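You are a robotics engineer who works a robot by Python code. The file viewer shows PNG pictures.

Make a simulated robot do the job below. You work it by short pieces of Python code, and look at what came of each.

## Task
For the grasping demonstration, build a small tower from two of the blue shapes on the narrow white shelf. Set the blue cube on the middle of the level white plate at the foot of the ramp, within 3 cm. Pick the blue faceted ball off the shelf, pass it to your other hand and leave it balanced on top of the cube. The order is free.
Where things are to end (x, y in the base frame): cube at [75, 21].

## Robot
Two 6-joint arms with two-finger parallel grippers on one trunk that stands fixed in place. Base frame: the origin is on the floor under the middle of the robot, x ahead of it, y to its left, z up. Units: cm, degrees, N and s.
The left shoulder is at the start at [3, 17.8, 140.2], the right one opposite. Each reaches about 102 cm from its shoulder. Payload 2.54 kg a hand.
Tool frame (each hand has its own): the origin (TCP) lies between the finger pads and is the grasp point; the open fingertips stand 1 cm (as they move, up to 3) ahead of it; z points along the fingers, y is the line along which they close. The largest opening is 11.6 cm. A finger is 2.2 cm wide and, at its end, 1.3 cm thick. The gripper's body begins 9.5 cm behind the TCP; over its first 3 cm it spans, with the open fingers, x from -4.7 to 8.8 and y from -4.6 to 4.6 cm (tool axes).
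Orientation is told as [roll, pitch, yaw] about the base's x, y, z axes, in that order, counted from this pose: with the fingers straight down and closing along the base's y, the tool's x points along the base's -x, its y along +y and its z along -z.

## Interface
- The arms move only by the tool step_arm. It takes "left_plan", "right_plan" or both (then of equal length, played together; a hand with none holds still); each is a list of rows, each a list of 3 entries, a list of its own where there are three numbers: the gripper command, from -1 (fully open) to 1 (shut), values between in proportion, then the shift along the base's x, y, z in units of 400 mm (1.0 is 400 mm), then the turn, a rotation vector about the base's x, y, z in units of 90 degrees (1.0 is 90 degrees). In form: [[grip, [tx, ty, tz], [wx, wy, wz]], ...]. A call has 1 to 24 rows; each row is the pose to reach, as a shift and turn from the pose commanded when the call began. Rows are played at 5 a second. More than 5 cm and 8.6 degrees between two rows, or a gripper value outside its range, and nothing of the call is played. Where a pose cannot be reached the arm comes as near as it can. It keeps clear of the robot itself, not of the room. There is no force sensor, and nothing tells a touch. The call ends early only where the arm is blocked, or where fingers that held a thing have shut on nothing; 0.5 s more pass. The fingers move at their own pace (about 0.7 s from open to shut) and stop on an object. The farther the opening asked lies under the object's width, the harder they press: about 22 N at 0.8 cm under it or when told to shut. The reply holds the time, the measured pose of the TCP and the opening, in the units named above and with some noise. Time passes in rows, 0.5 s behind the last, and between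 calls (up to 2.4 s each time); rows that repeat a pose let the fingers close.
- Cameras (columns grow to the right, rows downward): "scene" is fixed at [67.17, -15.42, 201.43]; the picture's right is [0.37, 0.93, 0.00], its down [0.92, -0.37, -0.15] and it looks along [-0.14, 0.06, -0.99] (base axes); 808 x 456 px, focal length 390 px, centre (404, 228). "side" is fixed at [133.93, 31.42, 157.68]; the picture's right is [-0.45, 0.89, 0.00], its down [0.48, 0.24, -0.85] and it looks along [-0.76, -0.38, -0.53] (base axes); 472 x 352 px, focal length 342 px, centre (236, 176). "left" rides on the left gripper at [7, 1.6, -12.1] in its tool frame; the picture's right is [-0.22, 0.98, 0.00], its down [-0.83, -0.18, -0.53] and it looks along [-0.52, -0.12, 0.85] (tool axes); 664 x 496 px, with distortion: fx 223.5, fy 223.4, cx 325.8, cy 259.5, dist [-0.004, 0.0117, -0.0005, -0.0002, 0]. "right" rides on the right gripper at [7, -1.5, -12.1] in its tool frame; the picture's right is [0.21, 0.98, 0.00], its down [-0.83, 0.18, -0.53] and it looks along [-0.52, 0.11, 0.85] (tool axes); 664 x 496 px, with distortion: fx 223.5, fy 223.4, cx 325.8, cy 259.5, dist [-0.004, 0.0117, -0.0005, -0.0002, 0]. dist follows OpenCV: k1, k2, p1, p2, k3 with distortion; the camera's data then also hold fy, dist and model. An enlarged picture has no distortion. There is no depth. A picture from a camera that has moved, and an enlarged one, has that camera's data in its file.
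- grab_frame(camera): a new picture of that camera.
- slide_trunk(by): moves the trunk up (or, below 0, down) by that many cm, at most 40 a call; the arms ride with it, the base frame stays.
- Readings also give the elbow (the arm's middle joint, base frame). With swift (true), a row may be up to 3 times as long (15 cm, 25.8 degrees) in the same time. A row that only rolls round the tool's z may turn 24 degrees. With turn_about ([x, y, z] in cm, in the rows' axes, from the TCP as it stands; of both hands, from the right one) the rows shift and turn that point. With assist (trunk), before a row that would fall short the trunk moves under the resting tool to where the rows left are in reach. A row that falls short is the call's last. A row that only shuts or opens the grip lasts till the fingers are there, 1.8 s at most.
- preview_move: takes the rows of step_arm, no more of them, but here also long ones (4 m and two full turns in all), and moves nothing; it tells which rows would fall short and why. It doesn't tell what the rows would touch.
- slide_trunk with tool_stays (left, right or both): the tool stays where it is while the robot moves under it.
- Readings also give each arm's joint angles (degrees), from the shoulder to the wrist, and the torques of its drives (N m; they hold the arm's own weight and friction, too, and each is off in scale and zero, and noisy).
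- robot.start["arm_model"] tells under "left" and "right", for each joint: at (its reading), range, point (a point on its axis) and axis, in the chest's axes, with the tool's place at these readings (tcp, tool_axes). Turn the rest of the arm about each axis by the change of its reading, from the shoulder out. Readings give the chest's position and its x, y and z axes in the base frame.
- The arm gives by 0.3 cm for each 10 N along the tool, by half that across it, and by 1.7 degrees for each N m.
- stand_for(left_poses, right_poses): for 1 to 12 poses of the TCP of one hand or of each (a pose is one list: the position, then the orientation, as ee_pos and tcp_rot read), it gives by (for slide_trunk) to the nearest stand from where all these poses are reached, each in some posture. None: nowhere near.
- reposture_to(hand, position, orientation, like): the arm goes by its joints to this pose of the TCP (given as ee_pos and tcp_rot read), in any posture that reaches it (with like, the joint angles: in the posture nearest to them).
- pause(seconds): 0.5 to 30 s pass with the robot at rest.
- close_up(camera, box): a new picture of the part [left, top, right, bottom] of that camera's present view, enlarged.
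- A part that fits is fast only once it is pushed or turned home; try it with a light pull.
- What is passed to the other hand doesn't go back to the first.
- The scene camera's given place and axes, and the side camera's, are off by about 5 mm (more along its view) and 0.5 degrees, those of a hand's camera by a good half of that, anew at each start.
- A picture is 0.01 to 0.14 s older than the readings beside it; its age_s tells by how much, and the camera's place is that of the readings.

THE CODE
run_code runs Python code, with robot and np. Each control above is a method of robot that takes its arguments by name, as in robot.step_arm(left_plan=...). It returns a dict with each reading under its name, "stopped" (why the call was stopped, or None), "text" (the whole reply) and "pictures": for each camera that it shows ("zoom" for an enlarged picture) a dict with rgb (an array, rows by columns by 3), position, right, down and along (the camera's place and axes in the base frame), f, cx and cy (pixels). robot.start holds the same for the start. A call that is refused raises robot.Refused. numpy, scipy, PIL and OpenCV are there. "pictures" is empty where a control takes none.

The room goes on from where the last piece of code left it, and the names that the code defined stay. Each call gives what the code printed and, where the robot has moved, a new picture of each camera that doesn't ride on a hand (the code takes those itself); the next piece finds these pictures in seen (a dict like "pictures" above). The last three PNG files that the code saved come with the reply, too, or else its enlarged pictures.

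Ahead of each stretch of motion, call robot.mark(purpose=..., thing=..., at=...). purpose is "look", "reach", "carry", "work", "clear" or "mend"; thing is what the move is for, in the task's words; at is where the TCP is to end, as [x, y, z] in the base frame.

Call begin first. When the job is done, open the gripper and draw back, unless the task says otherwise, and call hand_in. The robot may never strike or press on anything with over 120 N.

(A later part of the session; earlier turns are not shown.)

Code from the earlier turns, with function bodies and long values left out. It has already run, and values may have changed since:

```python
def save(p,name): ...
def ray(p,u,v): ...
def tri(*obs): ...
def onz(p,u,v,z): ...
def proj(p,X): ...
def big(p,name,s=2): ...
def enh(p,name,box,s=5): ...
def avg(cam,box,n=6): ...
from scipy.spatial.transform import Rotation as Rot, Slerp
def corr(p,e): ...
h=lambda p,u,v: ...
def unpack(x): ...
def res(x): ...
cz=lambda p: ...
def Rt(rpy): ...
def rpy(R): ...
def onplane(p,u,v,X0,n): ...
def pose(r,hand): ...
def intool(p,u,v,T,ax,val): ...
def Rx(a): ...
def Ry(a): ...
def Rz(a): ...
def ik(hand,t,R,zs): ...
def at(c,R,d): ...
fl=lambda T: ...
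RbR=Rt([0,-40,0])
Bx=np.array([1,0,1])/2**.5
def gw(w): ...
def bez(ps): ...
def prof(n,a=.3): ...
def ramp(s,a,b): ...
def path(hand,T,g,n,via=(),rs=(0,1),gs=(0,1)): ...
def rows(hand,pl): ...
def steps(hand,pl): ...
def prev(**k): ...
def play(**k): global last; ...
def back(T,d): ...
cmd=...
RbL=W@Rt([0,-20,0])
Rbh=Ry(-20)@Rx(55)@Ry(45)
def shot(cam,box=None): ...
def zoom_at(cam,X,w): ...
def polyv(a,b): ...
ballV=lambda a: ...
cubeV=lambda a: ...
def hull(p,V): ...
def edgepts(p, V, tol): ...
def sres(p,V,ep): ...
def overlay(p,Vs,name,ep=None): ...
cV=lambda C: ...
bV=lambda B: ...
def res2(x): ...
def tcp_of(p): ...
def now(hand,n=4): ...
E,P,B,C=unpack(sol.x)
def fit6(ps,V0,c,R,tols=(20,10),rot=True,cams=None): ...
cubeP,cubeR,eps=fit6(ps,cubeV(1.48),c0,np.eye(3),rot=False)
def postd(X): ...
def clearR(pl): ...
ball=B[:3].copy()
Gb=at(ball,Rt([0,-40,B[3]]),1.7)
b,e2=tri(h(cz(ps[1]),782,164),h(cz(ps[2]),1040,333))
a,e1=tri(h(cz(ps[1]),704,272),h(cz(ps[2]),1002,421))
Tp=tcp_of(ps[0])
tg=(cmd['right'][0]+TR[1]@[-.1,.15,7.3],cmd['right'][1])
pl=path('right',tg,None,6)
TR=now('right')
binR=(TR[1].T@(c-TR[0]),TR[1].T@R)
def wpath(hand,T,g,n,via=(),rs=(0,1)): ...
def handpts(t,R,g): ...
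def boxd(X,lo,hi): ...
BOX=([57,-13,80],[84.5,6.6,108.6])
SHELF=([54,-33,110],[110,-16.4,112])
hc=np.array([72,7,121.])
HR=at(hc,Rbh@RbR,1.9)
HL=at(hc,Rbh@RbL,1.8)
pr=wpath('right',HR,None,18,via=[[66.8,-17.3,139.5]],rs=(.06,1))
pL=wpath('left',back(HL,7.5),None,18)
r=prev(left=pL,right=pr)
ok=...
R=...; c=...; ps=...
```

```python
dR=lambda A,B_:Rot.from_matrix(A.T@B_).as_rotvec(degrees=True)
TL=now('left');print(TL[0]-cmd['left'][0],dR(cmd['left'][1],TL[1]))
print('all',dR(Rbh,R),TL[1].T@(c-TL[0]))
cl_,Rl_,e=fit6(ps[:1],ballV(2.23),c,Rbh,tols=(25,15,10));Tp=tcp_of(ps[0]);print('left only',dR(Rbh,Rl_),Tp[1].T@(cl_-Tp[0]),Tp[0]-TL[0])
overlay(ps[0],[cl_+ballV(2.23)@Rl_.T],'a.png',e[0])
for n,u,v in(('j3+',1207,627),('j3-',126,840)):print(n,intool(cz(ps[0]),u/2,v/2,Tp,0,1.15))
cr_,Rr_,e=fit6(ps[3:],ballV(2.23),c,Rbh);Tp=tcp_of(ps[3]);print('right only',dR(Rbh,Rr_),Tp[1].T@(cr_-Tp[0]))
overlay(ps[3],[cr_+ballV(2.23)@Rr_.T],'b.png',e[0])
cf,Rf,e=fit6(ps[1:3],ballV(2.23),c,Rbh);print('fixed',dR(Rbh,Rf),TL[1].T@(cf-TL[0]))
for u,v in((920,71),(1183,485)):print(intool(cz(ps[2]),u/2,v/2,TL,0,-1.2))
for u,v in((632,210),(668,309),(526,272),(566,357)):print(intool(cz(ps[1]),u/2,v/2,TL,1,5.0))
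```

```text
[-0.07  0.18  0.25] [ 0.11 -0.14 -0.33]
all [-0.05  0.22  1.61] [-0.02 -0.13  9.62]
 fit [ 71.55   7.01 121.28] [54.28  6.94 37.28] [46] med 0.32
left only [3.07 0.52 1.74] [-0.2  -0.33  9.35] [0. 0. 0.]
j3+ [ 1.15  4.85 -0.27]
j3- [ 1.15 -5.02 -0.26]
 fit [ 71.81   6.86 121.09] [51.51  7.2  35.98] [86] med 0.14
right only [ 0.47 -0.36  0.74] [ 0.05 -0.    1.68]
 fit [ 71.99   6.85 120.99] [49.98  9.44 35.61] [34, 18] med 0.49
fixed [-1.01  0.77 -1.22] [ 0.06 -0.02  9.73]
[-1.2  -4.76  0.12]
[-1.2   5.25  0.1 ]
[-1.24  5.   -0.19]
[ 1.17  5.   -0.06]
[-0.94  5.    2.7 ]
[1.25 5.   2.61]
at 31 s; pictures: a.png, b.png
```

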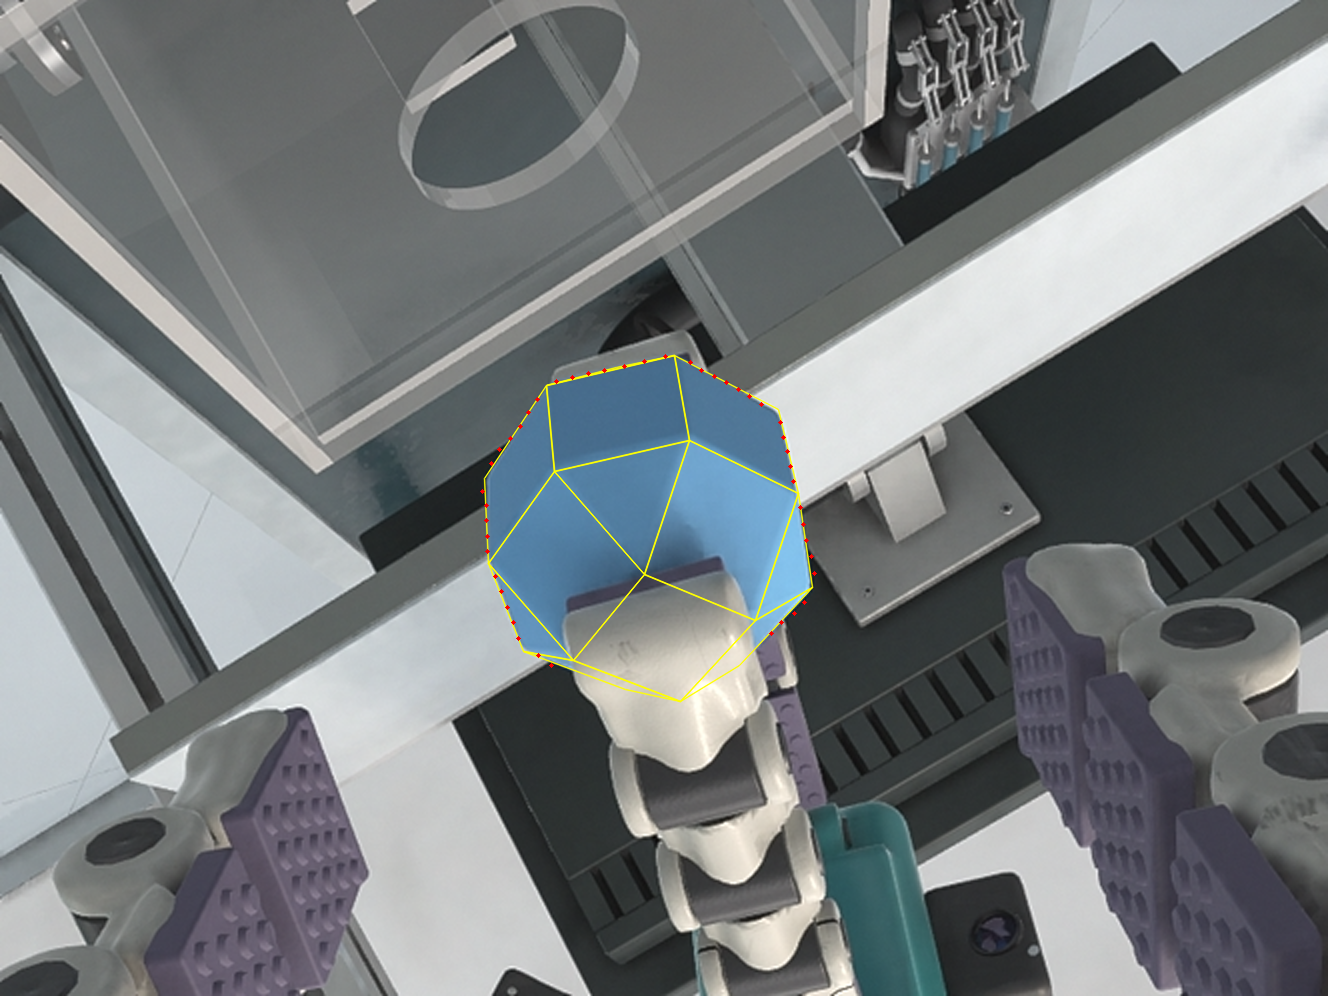

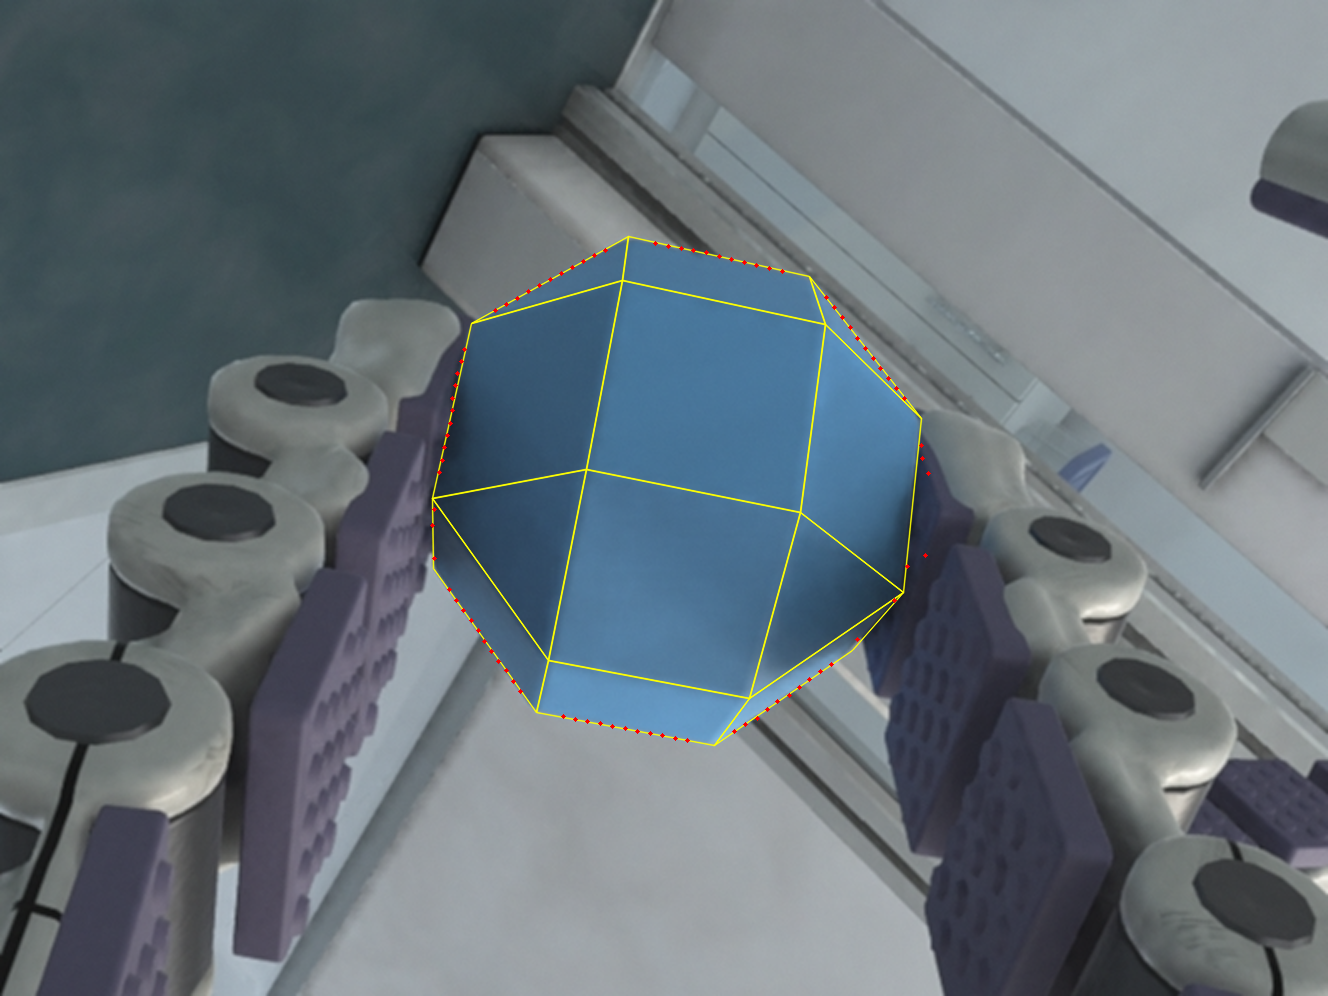

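```python
tg=(cmd['left'][0]+TL[1]@[-.05,-.25,7.75],cmd['left'][1])
pl=path('left',tg,gw(6.5),7);r=prev(left=pl)
robot.mark(purpose='reach',thing='blue faceted ball',at=[float(x) for x in tg[0]])
play(left=pl)
ps=[zoom_at('left',hc,200),zoom_at('side',hc+[0,1,1],90),zoom_at('scene',hc+[0,1,0],140),zoom_at('right',hc,200)]
cl_,Rl_,e=fit6(ps[:1],ballV(2.23),cl_,Rbh,tols=(25,15,10));Tp=tcp_of(ps[0]);print('left only',dR(Rbh,Rl_),Tp[1].T@(cl_-Tp[0]))
big(ps[0],'a.png');big(ps[1],'b.png');big(ps[3],'c.png')
```

```text
{'left': (np.float64(1.4), np.float64(0.0))}
every row is in reach
aim left [ 71.43   8.23 121.8 ] [  32.4   -50.33 -116.03]
None
clock: 33.2
left_ee_pos: [71.32, 8.34, 121.78]
left_tcp_rot: [32.0, -50.5, -115.8]
left_gripper_width: 6.52
left_joint angles: [9.5, 45.4, 0.0, 118.6, 57.4, 86.8, -111.7]
left_joint torques: [-0.14, -25.17, 1.88, -10.65, 1.51, -0.15, 0.08]
left_elbow: [27.74, 22.07, 150.86]
right_ee_pos: [71.8, 5.48, 122.19]
right_tcp_rot: [53.6, -17.2, 4.3]
right_gripper_width: 4.46
right_joint angles: [-2.8, 47.0, 0.0, 115.2, 55.1, 81.0, -15.0]
right_joint torques: [-0.78, -35.24, 0.19, -11.47, 1.03, -0.18, 0.04]
right_elbow: [28.87, -16.3, 150.3]
left joints allow a turn about the tool's z of: [60.0, -280.0]
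trunk travel left (down, up): [-31.0, 23.0]
chest position: [0.61, 0.05, 126.06]
chest axes: [[1.0, 0.0, -0.004], [0.0, 1.0, -0.0005], [0.004, 0.0005, 1.0]]
 fit [ 71.68   6.86 121.08] [52.05  7.58 37.44] [69] med 0.28
left only [0.81 1.01 1.34] [-0.22  0.21  1.64]
at 33 s; pictures: scene, side, a.png, b.png, c.png
```

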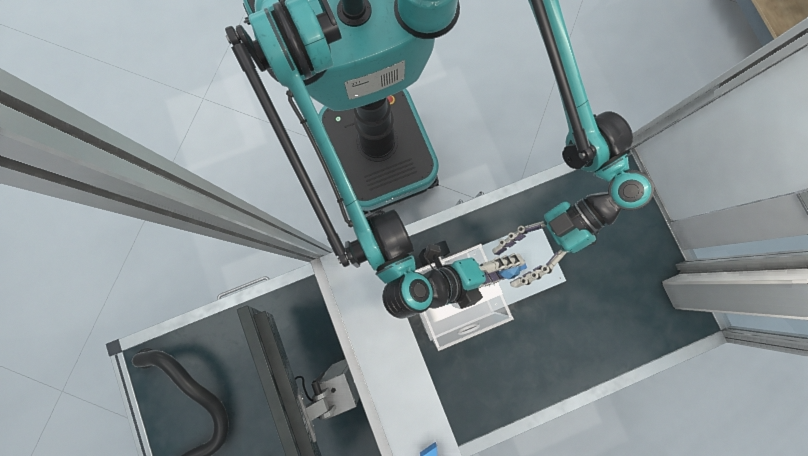

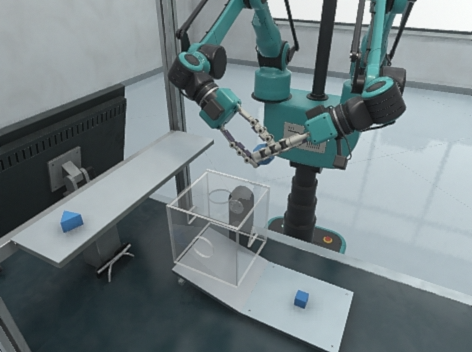

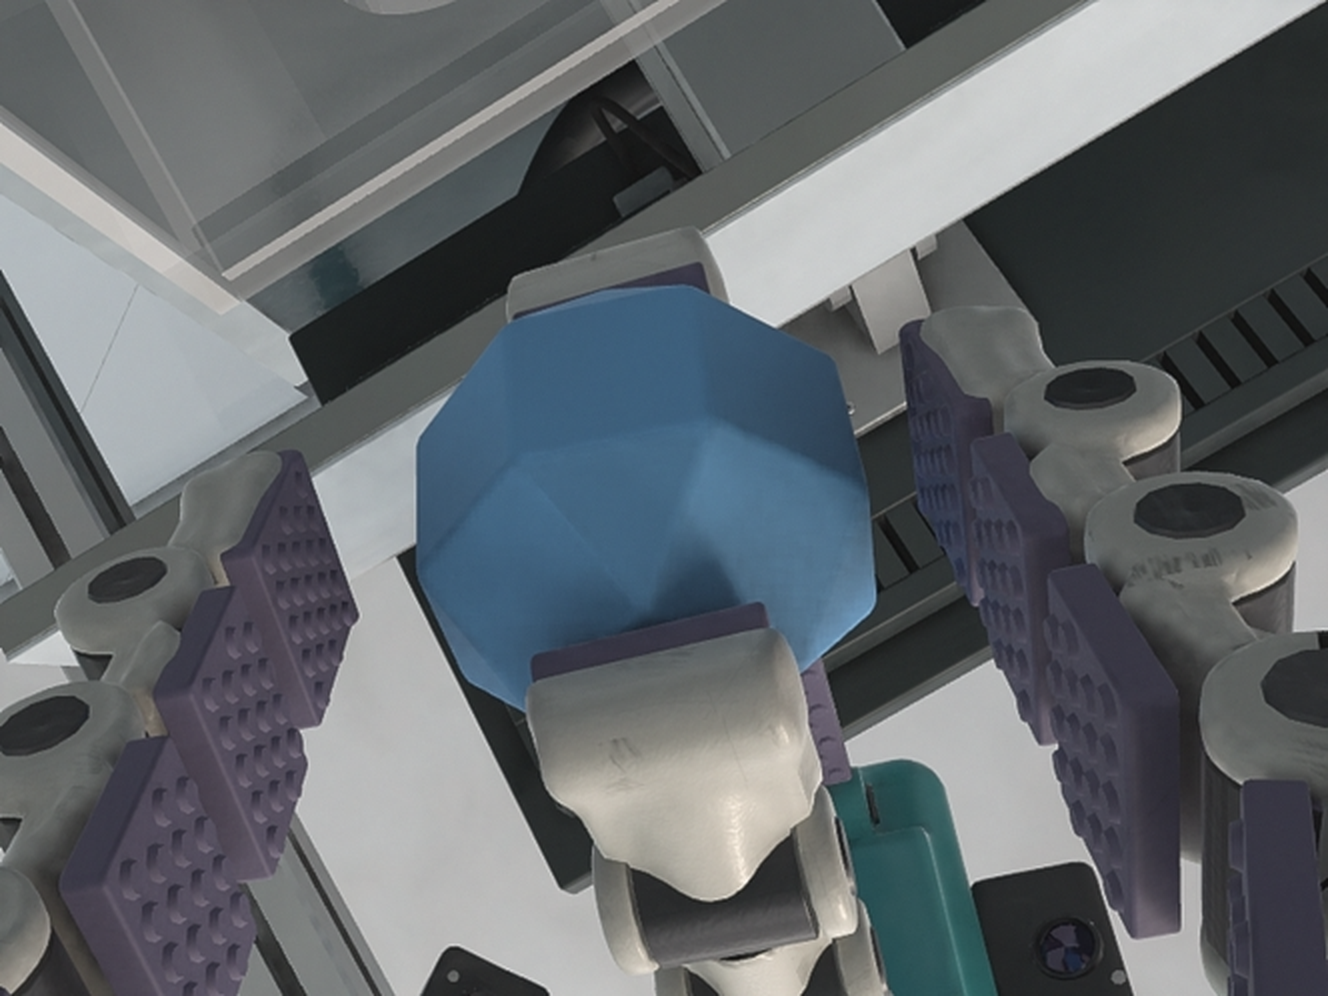

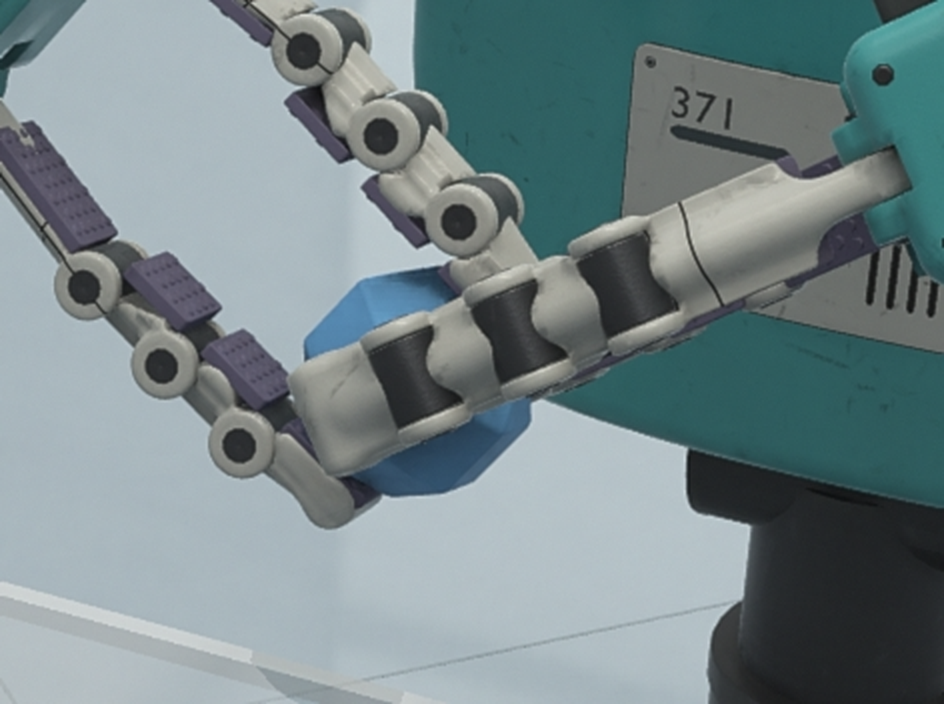

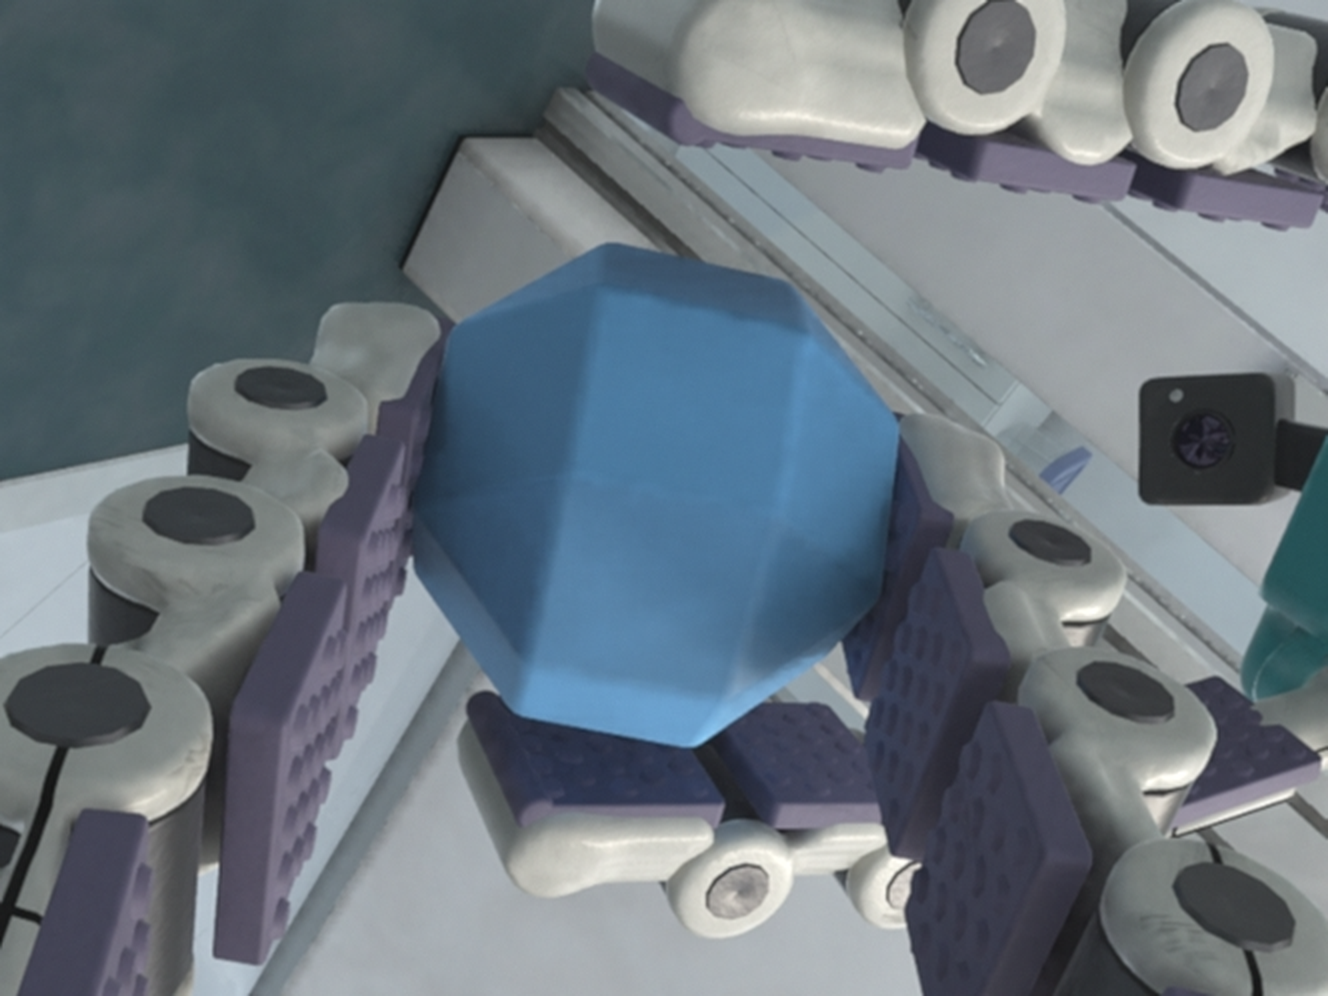

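```python
tg=(cmd['left'][0]+TL[1]@[-.12,.25,0],cmd['left'][1])
robot.mark(purpose='reach',thing='blue faceted ball',at=[float(x) for x in tg[0]])
play(left=[tg+(gw(5.8),),tg+(1.,)])
ps=[zoom_at('left',hc,200),zoom_at('scene',hc+[0,1,0],140),zoom_at('right',hc,200)]
cl_,Rl_,e=fit6(ps[:1],ballV(2.23),cl_,Rbh,tols=(25,15,10));Tp=tcp_of(ps[0]);print('left only',dR(Rbh,Rl_),Tp[1].T@(cl_-Tp[0]))
big(ps[0],'a.png',1);big(ps[1],'b.png',1);big(ps[2],'c.png',1)
```

```text
aim left [ 71.63   8.16 121.98] [  32.4   -50.33 -116.03]
None
clock: 34.3
left_ee_pos: [71.44, 8.21, 122.18]
left_tcp_rot: [32.7, -50.4, -116.2]
left_gripper_width: 4.48
left_joint angles: [9.4, 45.3, 0.0, 118.2, 57.6, 86.5, -112.0]
left_joint torques: [-0.44, -24.93, 1.48, -10.43, 1.96, 0.2, 0.14]
left_elbow: [27.84, 21.99, 151.02]
right_ee_pos: [71.64, 5.42, 122.21]
right_tcp_rot: [53.7, -17.1, 4.3]
right_gripper_width: 4.46
right_joint angles: [-2.8, 47.0, 0.0, 115.1, 55.2, 81.1, -15.0]
right_joint torques: [-1.86, -34.83, 0.0, -11.41, 1.04, -0.32, -0.01]
right_elbow: [28.89, -16.59, 150.39]
left joints allow a turn about the tool's z of: [60.0, -280.0]
trunk travel left (down, up): [-31.0, 23.0]
chest position: [0.61, 0.04, 126.06]
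chest axes: [[1.0, 0.0, -0.004], [0.0, 1.0, -0.0004], [0.004, 0.0004, 1.0]]
 fit [ 71.75   6.7  121.04] [51.98  7.65 37.33] [68] med 0.27
left only [0.76 0.97 1.23] [-0.03 -0.1   1.79]
at 34 s; pictures: scene, side, a.png, b.png, c.png
```

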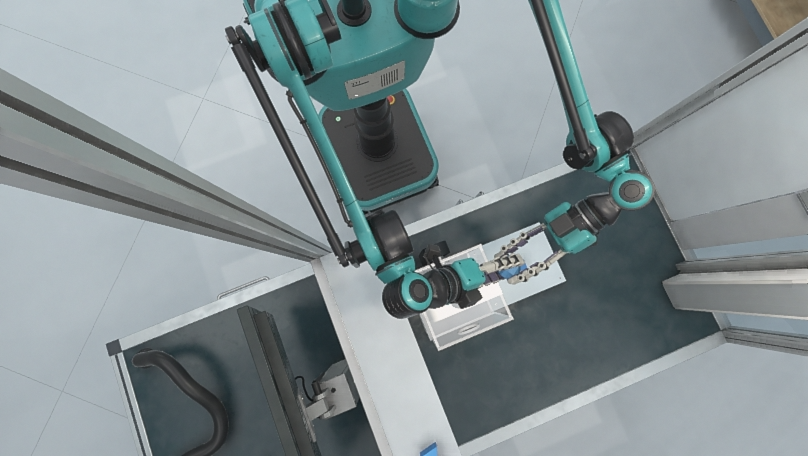

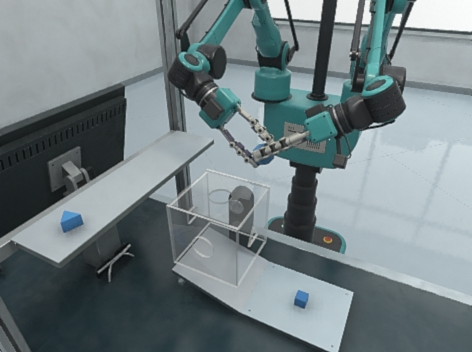

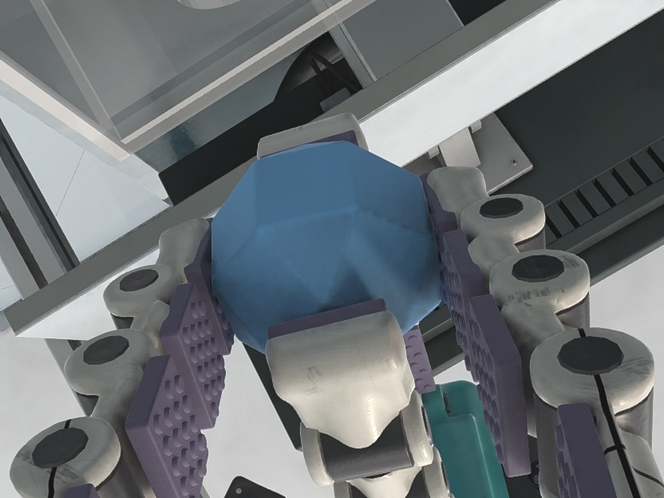

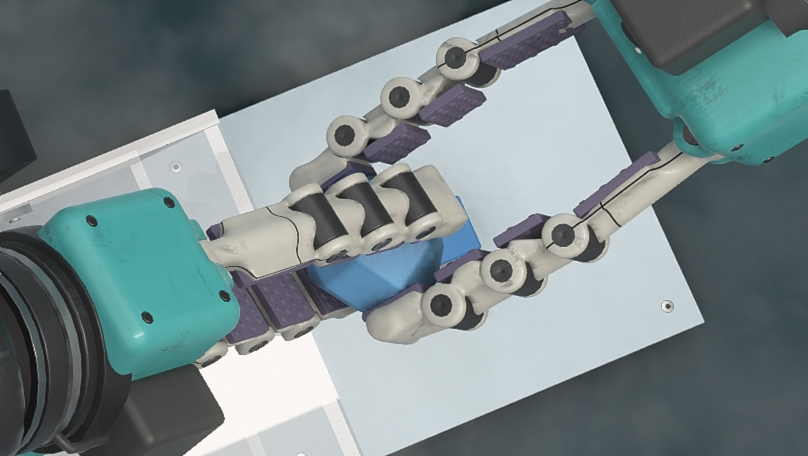

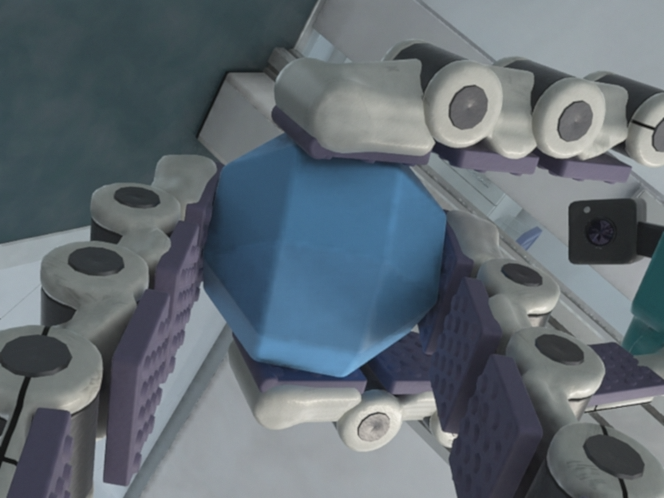

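```python
t0,R0_,_=cmd['right'];ax=Rbh@Bx
pl=[(t0,R0_,gw(8))]+[(t0-12*s*R0_[:,2],Rot.from_rotvec(-ax*np.radians(28)*s).as_matrix()@R0_,gw(8+3.6*s)) for s in prof(8)]
print(clearR(pl),[ (p[0]-24.5*p[1][:,2]).round(1) for p in pl]);r=prev(right=pl)
if clearR(pl).min()>2.7 and 'every row' in r['text']:
    robot.mark(purpose='clear',thing='blue faceted ball',at=[float(x) for x in pl[-1][0]])
    play(right=pl)
    ps=[zoom_at('left',hc,150),zoom_at('side',hc,70),zoom_at('scene',hc,130),zoom_at('right',hc,130)]
    ests=[]
    for p in ps:
        c,R,e=fit6([p],ballV(2.23),cl_,Rl_,tols=(25,15,10));print(p['cam'],dR(Rbh,R));ests.append((c,R))
    for i,n in zip((0,2,3),'abc'):overlay(ps[i],[ests[i][0]+ballV(2.23)@ests[i][1].T],n+'.png')
    TL=now('left');Tp=tcp_of(ps[0]);binL=Tp[1].T@(ests[0][0]-Tp[0]);print(binL)
    Rq=Rt([0,-20,0])
    for c,R in ests: print('up axis when placed',Rq@TL[1].T@R[:,1]*57.3)
```

```text
[5.03 4.94 4.75 4.55 4.46 4.39 4.46 4.5  4.53] [array([ 69. , -14.5, 136. ]), array([ 68.8, -14.7, 136.8]), array([ 68.2, -15. , 138.8]), array([ 67.5, -15.3, 141.2]), array([ 66.8, -15.5, 143.5]), array([ 66.2, -15.5, 145.7]), array([ 65.6, -15.5, 147.8]), array([ 65.2, -15.5, 149.4]), array([ 65. , -15.4, 150. ])]
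{'right': (np.float64(1.9), np.float64(4.44))}
every row is in reach
aim right [ 70.42  -4.34 128.88] [ 26.28 -15.53   2.35]
None
clock: 37.5
left_ee_pos: [71.44, 8.17, 122.18]
left_tcp_rot: [32.7, -50.7, -116.0]
left_gripper_width: 4.48
left_joint angles: [9.4, 45.4, 0.0, 118.1, 57.6, 86.5, -111.9]
left_joint torques: [0.24, -25.48, 2.03, -10.44, 1.64, -0.06, 0.07]
left_elbow: [27.64, 22.04, 150.88]
right_ee_pos: [70.07, -4.37, 129.04]
right_tcp_rot: [26.3, -15.5, 2.2]
right_gripper_width: 11.4
right_joint angles: [-2.2, 32.7, 0.0, 99.6, 27.3, 75.9, -7.2]
right_joint torques: [-0.93, -32.11, 0.21, -12.38, 0.46, -0.54, 0.04]
right_elbow: [22.08, -17.23, 155.96]
right joints allow a turn about the tool's z of: [180.0, -160.0]
trunk travel left (down, up): [-31.0, 23.0]
chest position: [0.58, 0.03, 126.06]
chest axes: [[1.0, 0.0, -0.0038], [0.0, 1.0, -0.0003], [0.0038, 0.0003, 1.0]]
 fit [ 71.74   6.68 121.05] [51.55  8.06 37.98] [117] med 0.2
left [0.23 1.72 1.31]
 fit [ 71.88   6.66 121.  ] [51.76  7.79 36.29] [32] med 0.04
side [0.67 0.24 0.47]
 fit [ 72.09   7.43 117.74] [43.44 19.67 36.78] [44] med 0.61
scene [-7.79  8.63 -7.92]
 fit [ 71.83   6.42 121.25] [49.51  3.46 33.65] [87] med 0.84
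right [-1.29 -4.55  2.13]
[-0.03 -0.09  1.77]
up axis when placed [ 1.38 -0.74 57.28]
up axis when placed [ 1.09  0.15 57.29]
up axis when placed [-10.73  -0.69  56.28]
up axis when placed [ 0.77 -2.43 57.24]
at 37 s; pictures: scene, side, a.png, b.png, c.png
```

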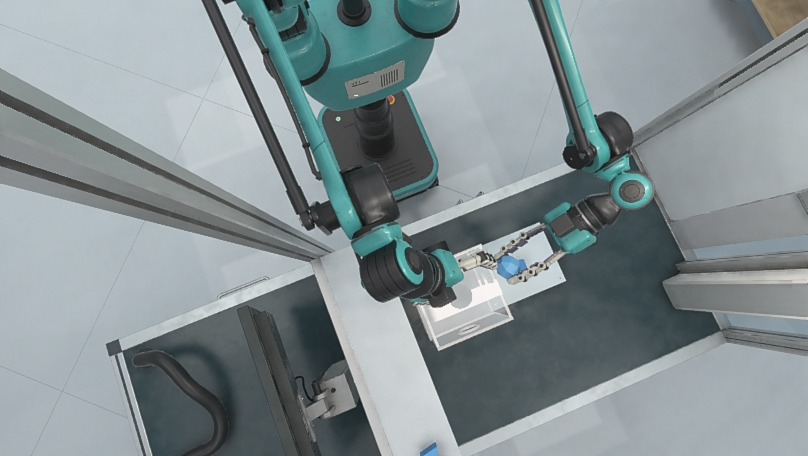

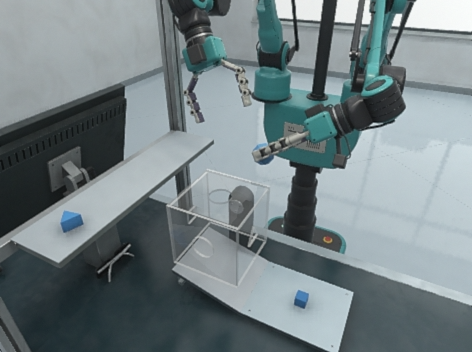

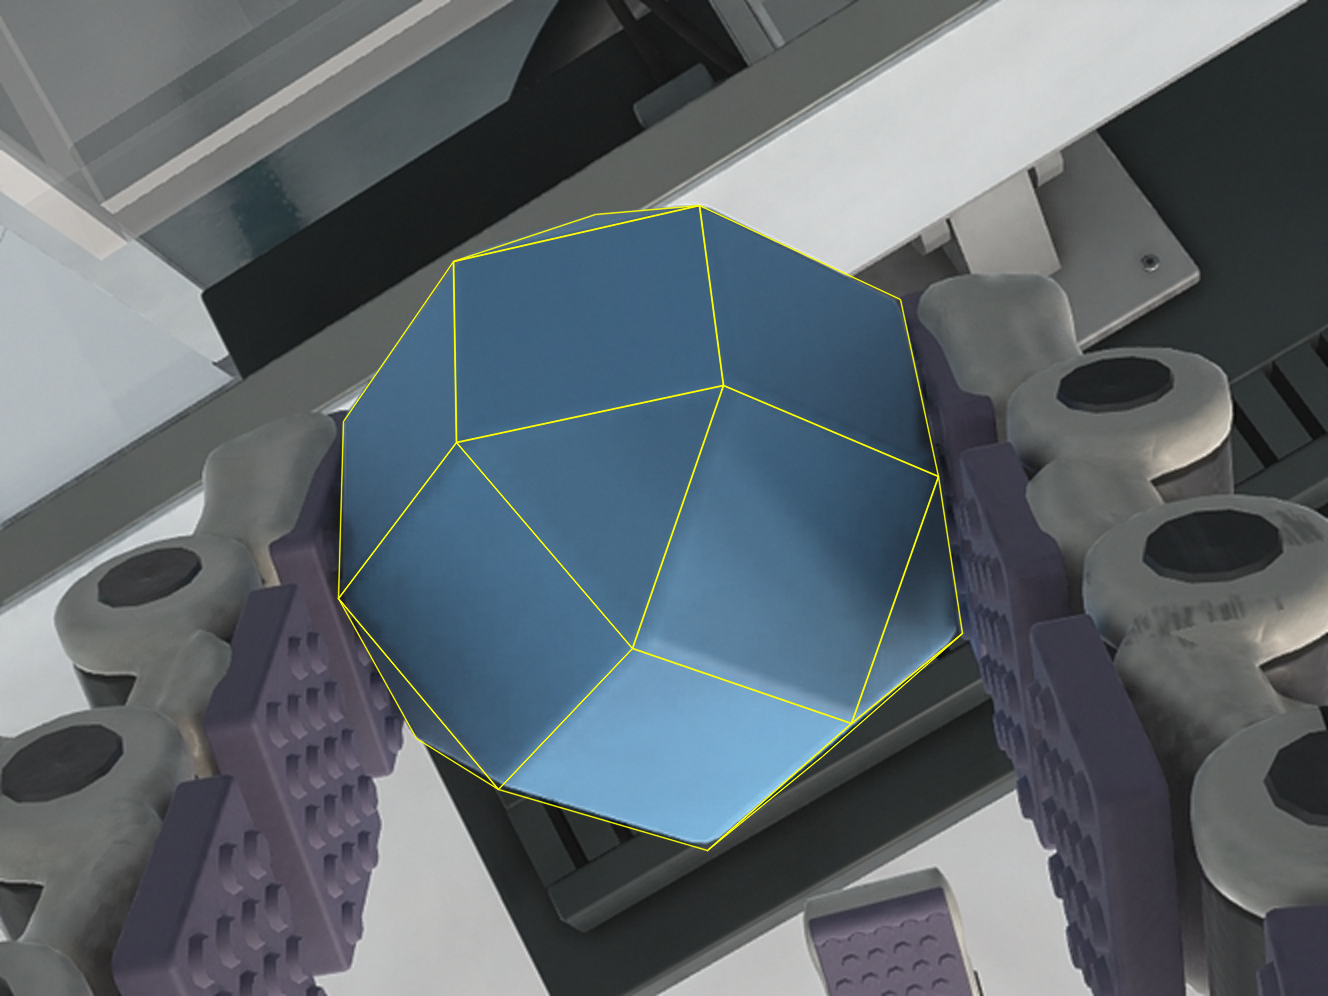

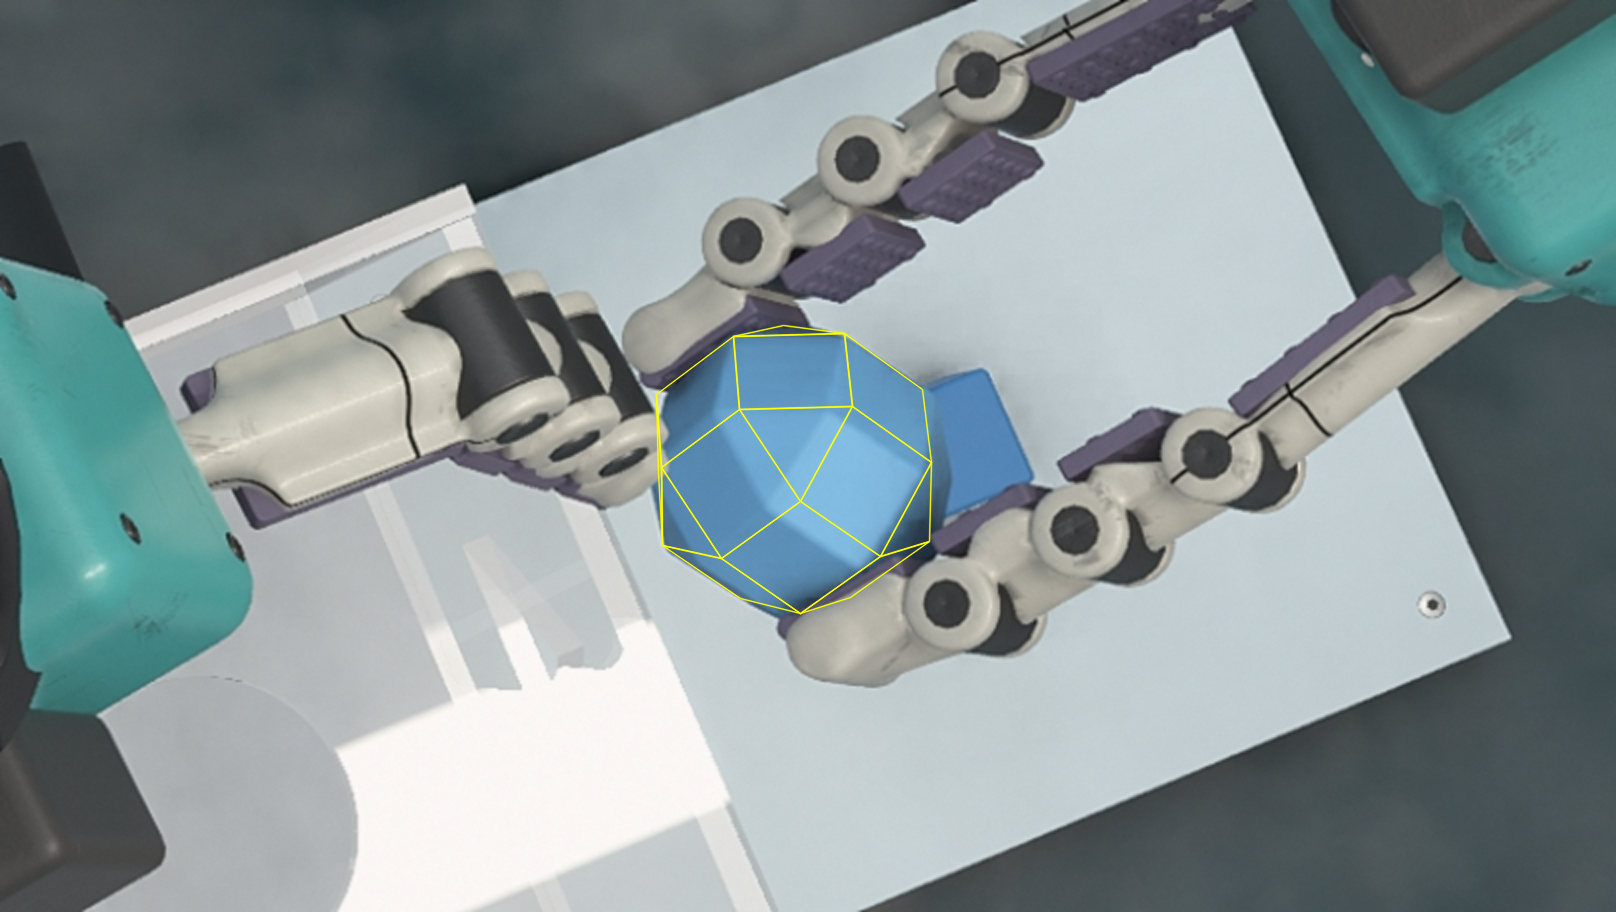

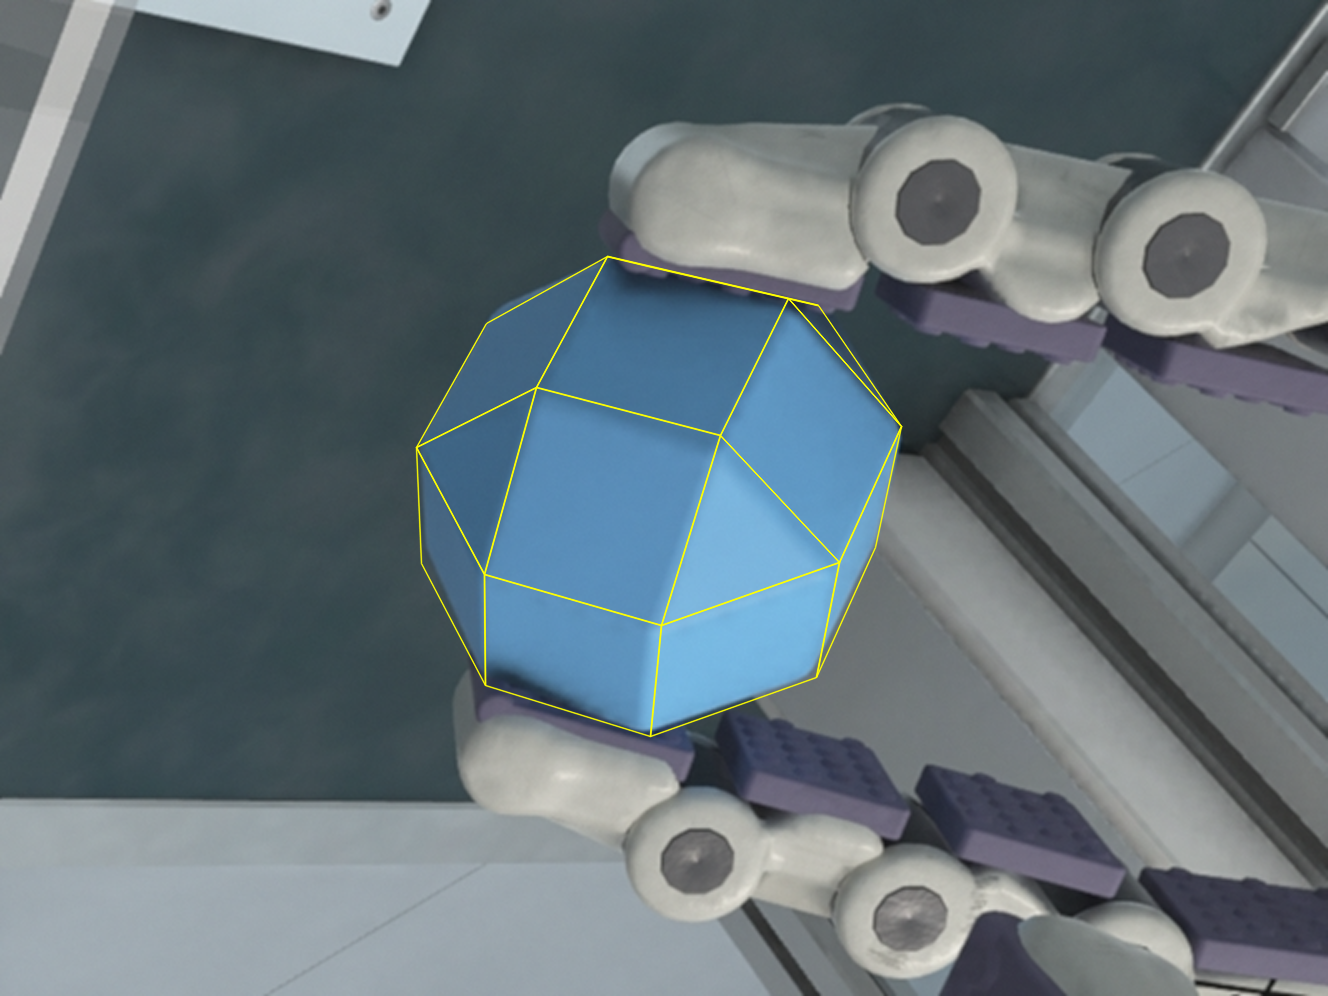

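```python
RbinL=TL[1].T@ests[0][1]
Rq=Rt([0,-21,-45]);top=cubeP+[0,0,1.48+2.23];Pb=(top-Rq@binL,Rq)
pl=path('left',(Pb[0]+[0,0,3],Rq),None,18,via=[[73,21,121],[74.7,21.5,112]],rs=(0,.85))
d=[boxd(handpts(*p),*BOX) for p in pl];print(np.array(d),ik('left',*Pb,126.1)[0]);r=prev(left=pl)
if min(d)>5 and 'every row' in r['text']:
    robot.mark(purpose='carry',thing='blue faceted ball',at=[float(x) for x in Pb[0]])
    play(left=pl)
    ps=[zoom_at('left',top,200),zoom_at('side',top,70),zoom_at('scene',top,120)]
    TL=now('left');c0=TL[0]+TL[1]@binL;Rb0=TL[1]@RbinL;print(c0,Rb0[:,1]*57.3)
    for p,n in zip(ps,'abc'):overlay(p,[c0+ballV(2.23)@Rb0.T,cubeP+cubeV(1.48)@cubeR.T],n+'.png')
```

```text
[10.45 10.36 10.25 10.08 10.05 10.1  10.25 10.41 10.77 11.04 11.17 11.21 11.01 10.34 10.31 10.28 10.26 10.26] [  8.24  75.   137.38 -17.09  77.62  55.11]
{'left': (np.float64(2.69), np.float64(5.29))}
every row is in reach
aim left [74.78 21.09 91.36] [ -0. -21. -45.]
None
clock: 42.3
left_ee_pos: [74.55, 21.18, 91.62]
left_tcp_rot: [-0.2, -20.9, -45.2]
left_gripper_width: 4.48
left_joint angles: [8.4, 69.6, 0.0, 136.2, 17.2, 77.7, -55.6]
left_joint torques: [0.18, -28.24, 1.46, -9.12, 0.63, -0.36, 0.05]
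left_elbow: [35.96, 22.58, 138.32]
right_ee_pos: [70.07, -4.34, 129.03]
right_tcp_rot: [26.3, -15.6, 2.2]
right_gripper_width: 11.4
right_joint angles: [-2.2, 32.6, 0.0, 99.6, 27.3, 75.9, -7.2]
right_joint torques: [-0.77, -31.47, 0.08, -12.34, 0.51, -0.44, 0.01]
right_elbow: [22.02, -16.86, 156.04]
left joints allow a turn about the tool's z of: [110.0, -220.0]
trunk travel left (down, up): [-31.0, 23.0]
chest position: [0.61, 0.04, 126.06]
chest axes: [[1.0, 0.0, -0.004], [0.0, 1.0, -0.0004], [0.004, 0.0004, 1.0]]
[75.05 20.67 90.02] [-0.03 -0.62 57.3 ]
at 42 s; pictures: scene, side, a.png, b.png, c.png
```

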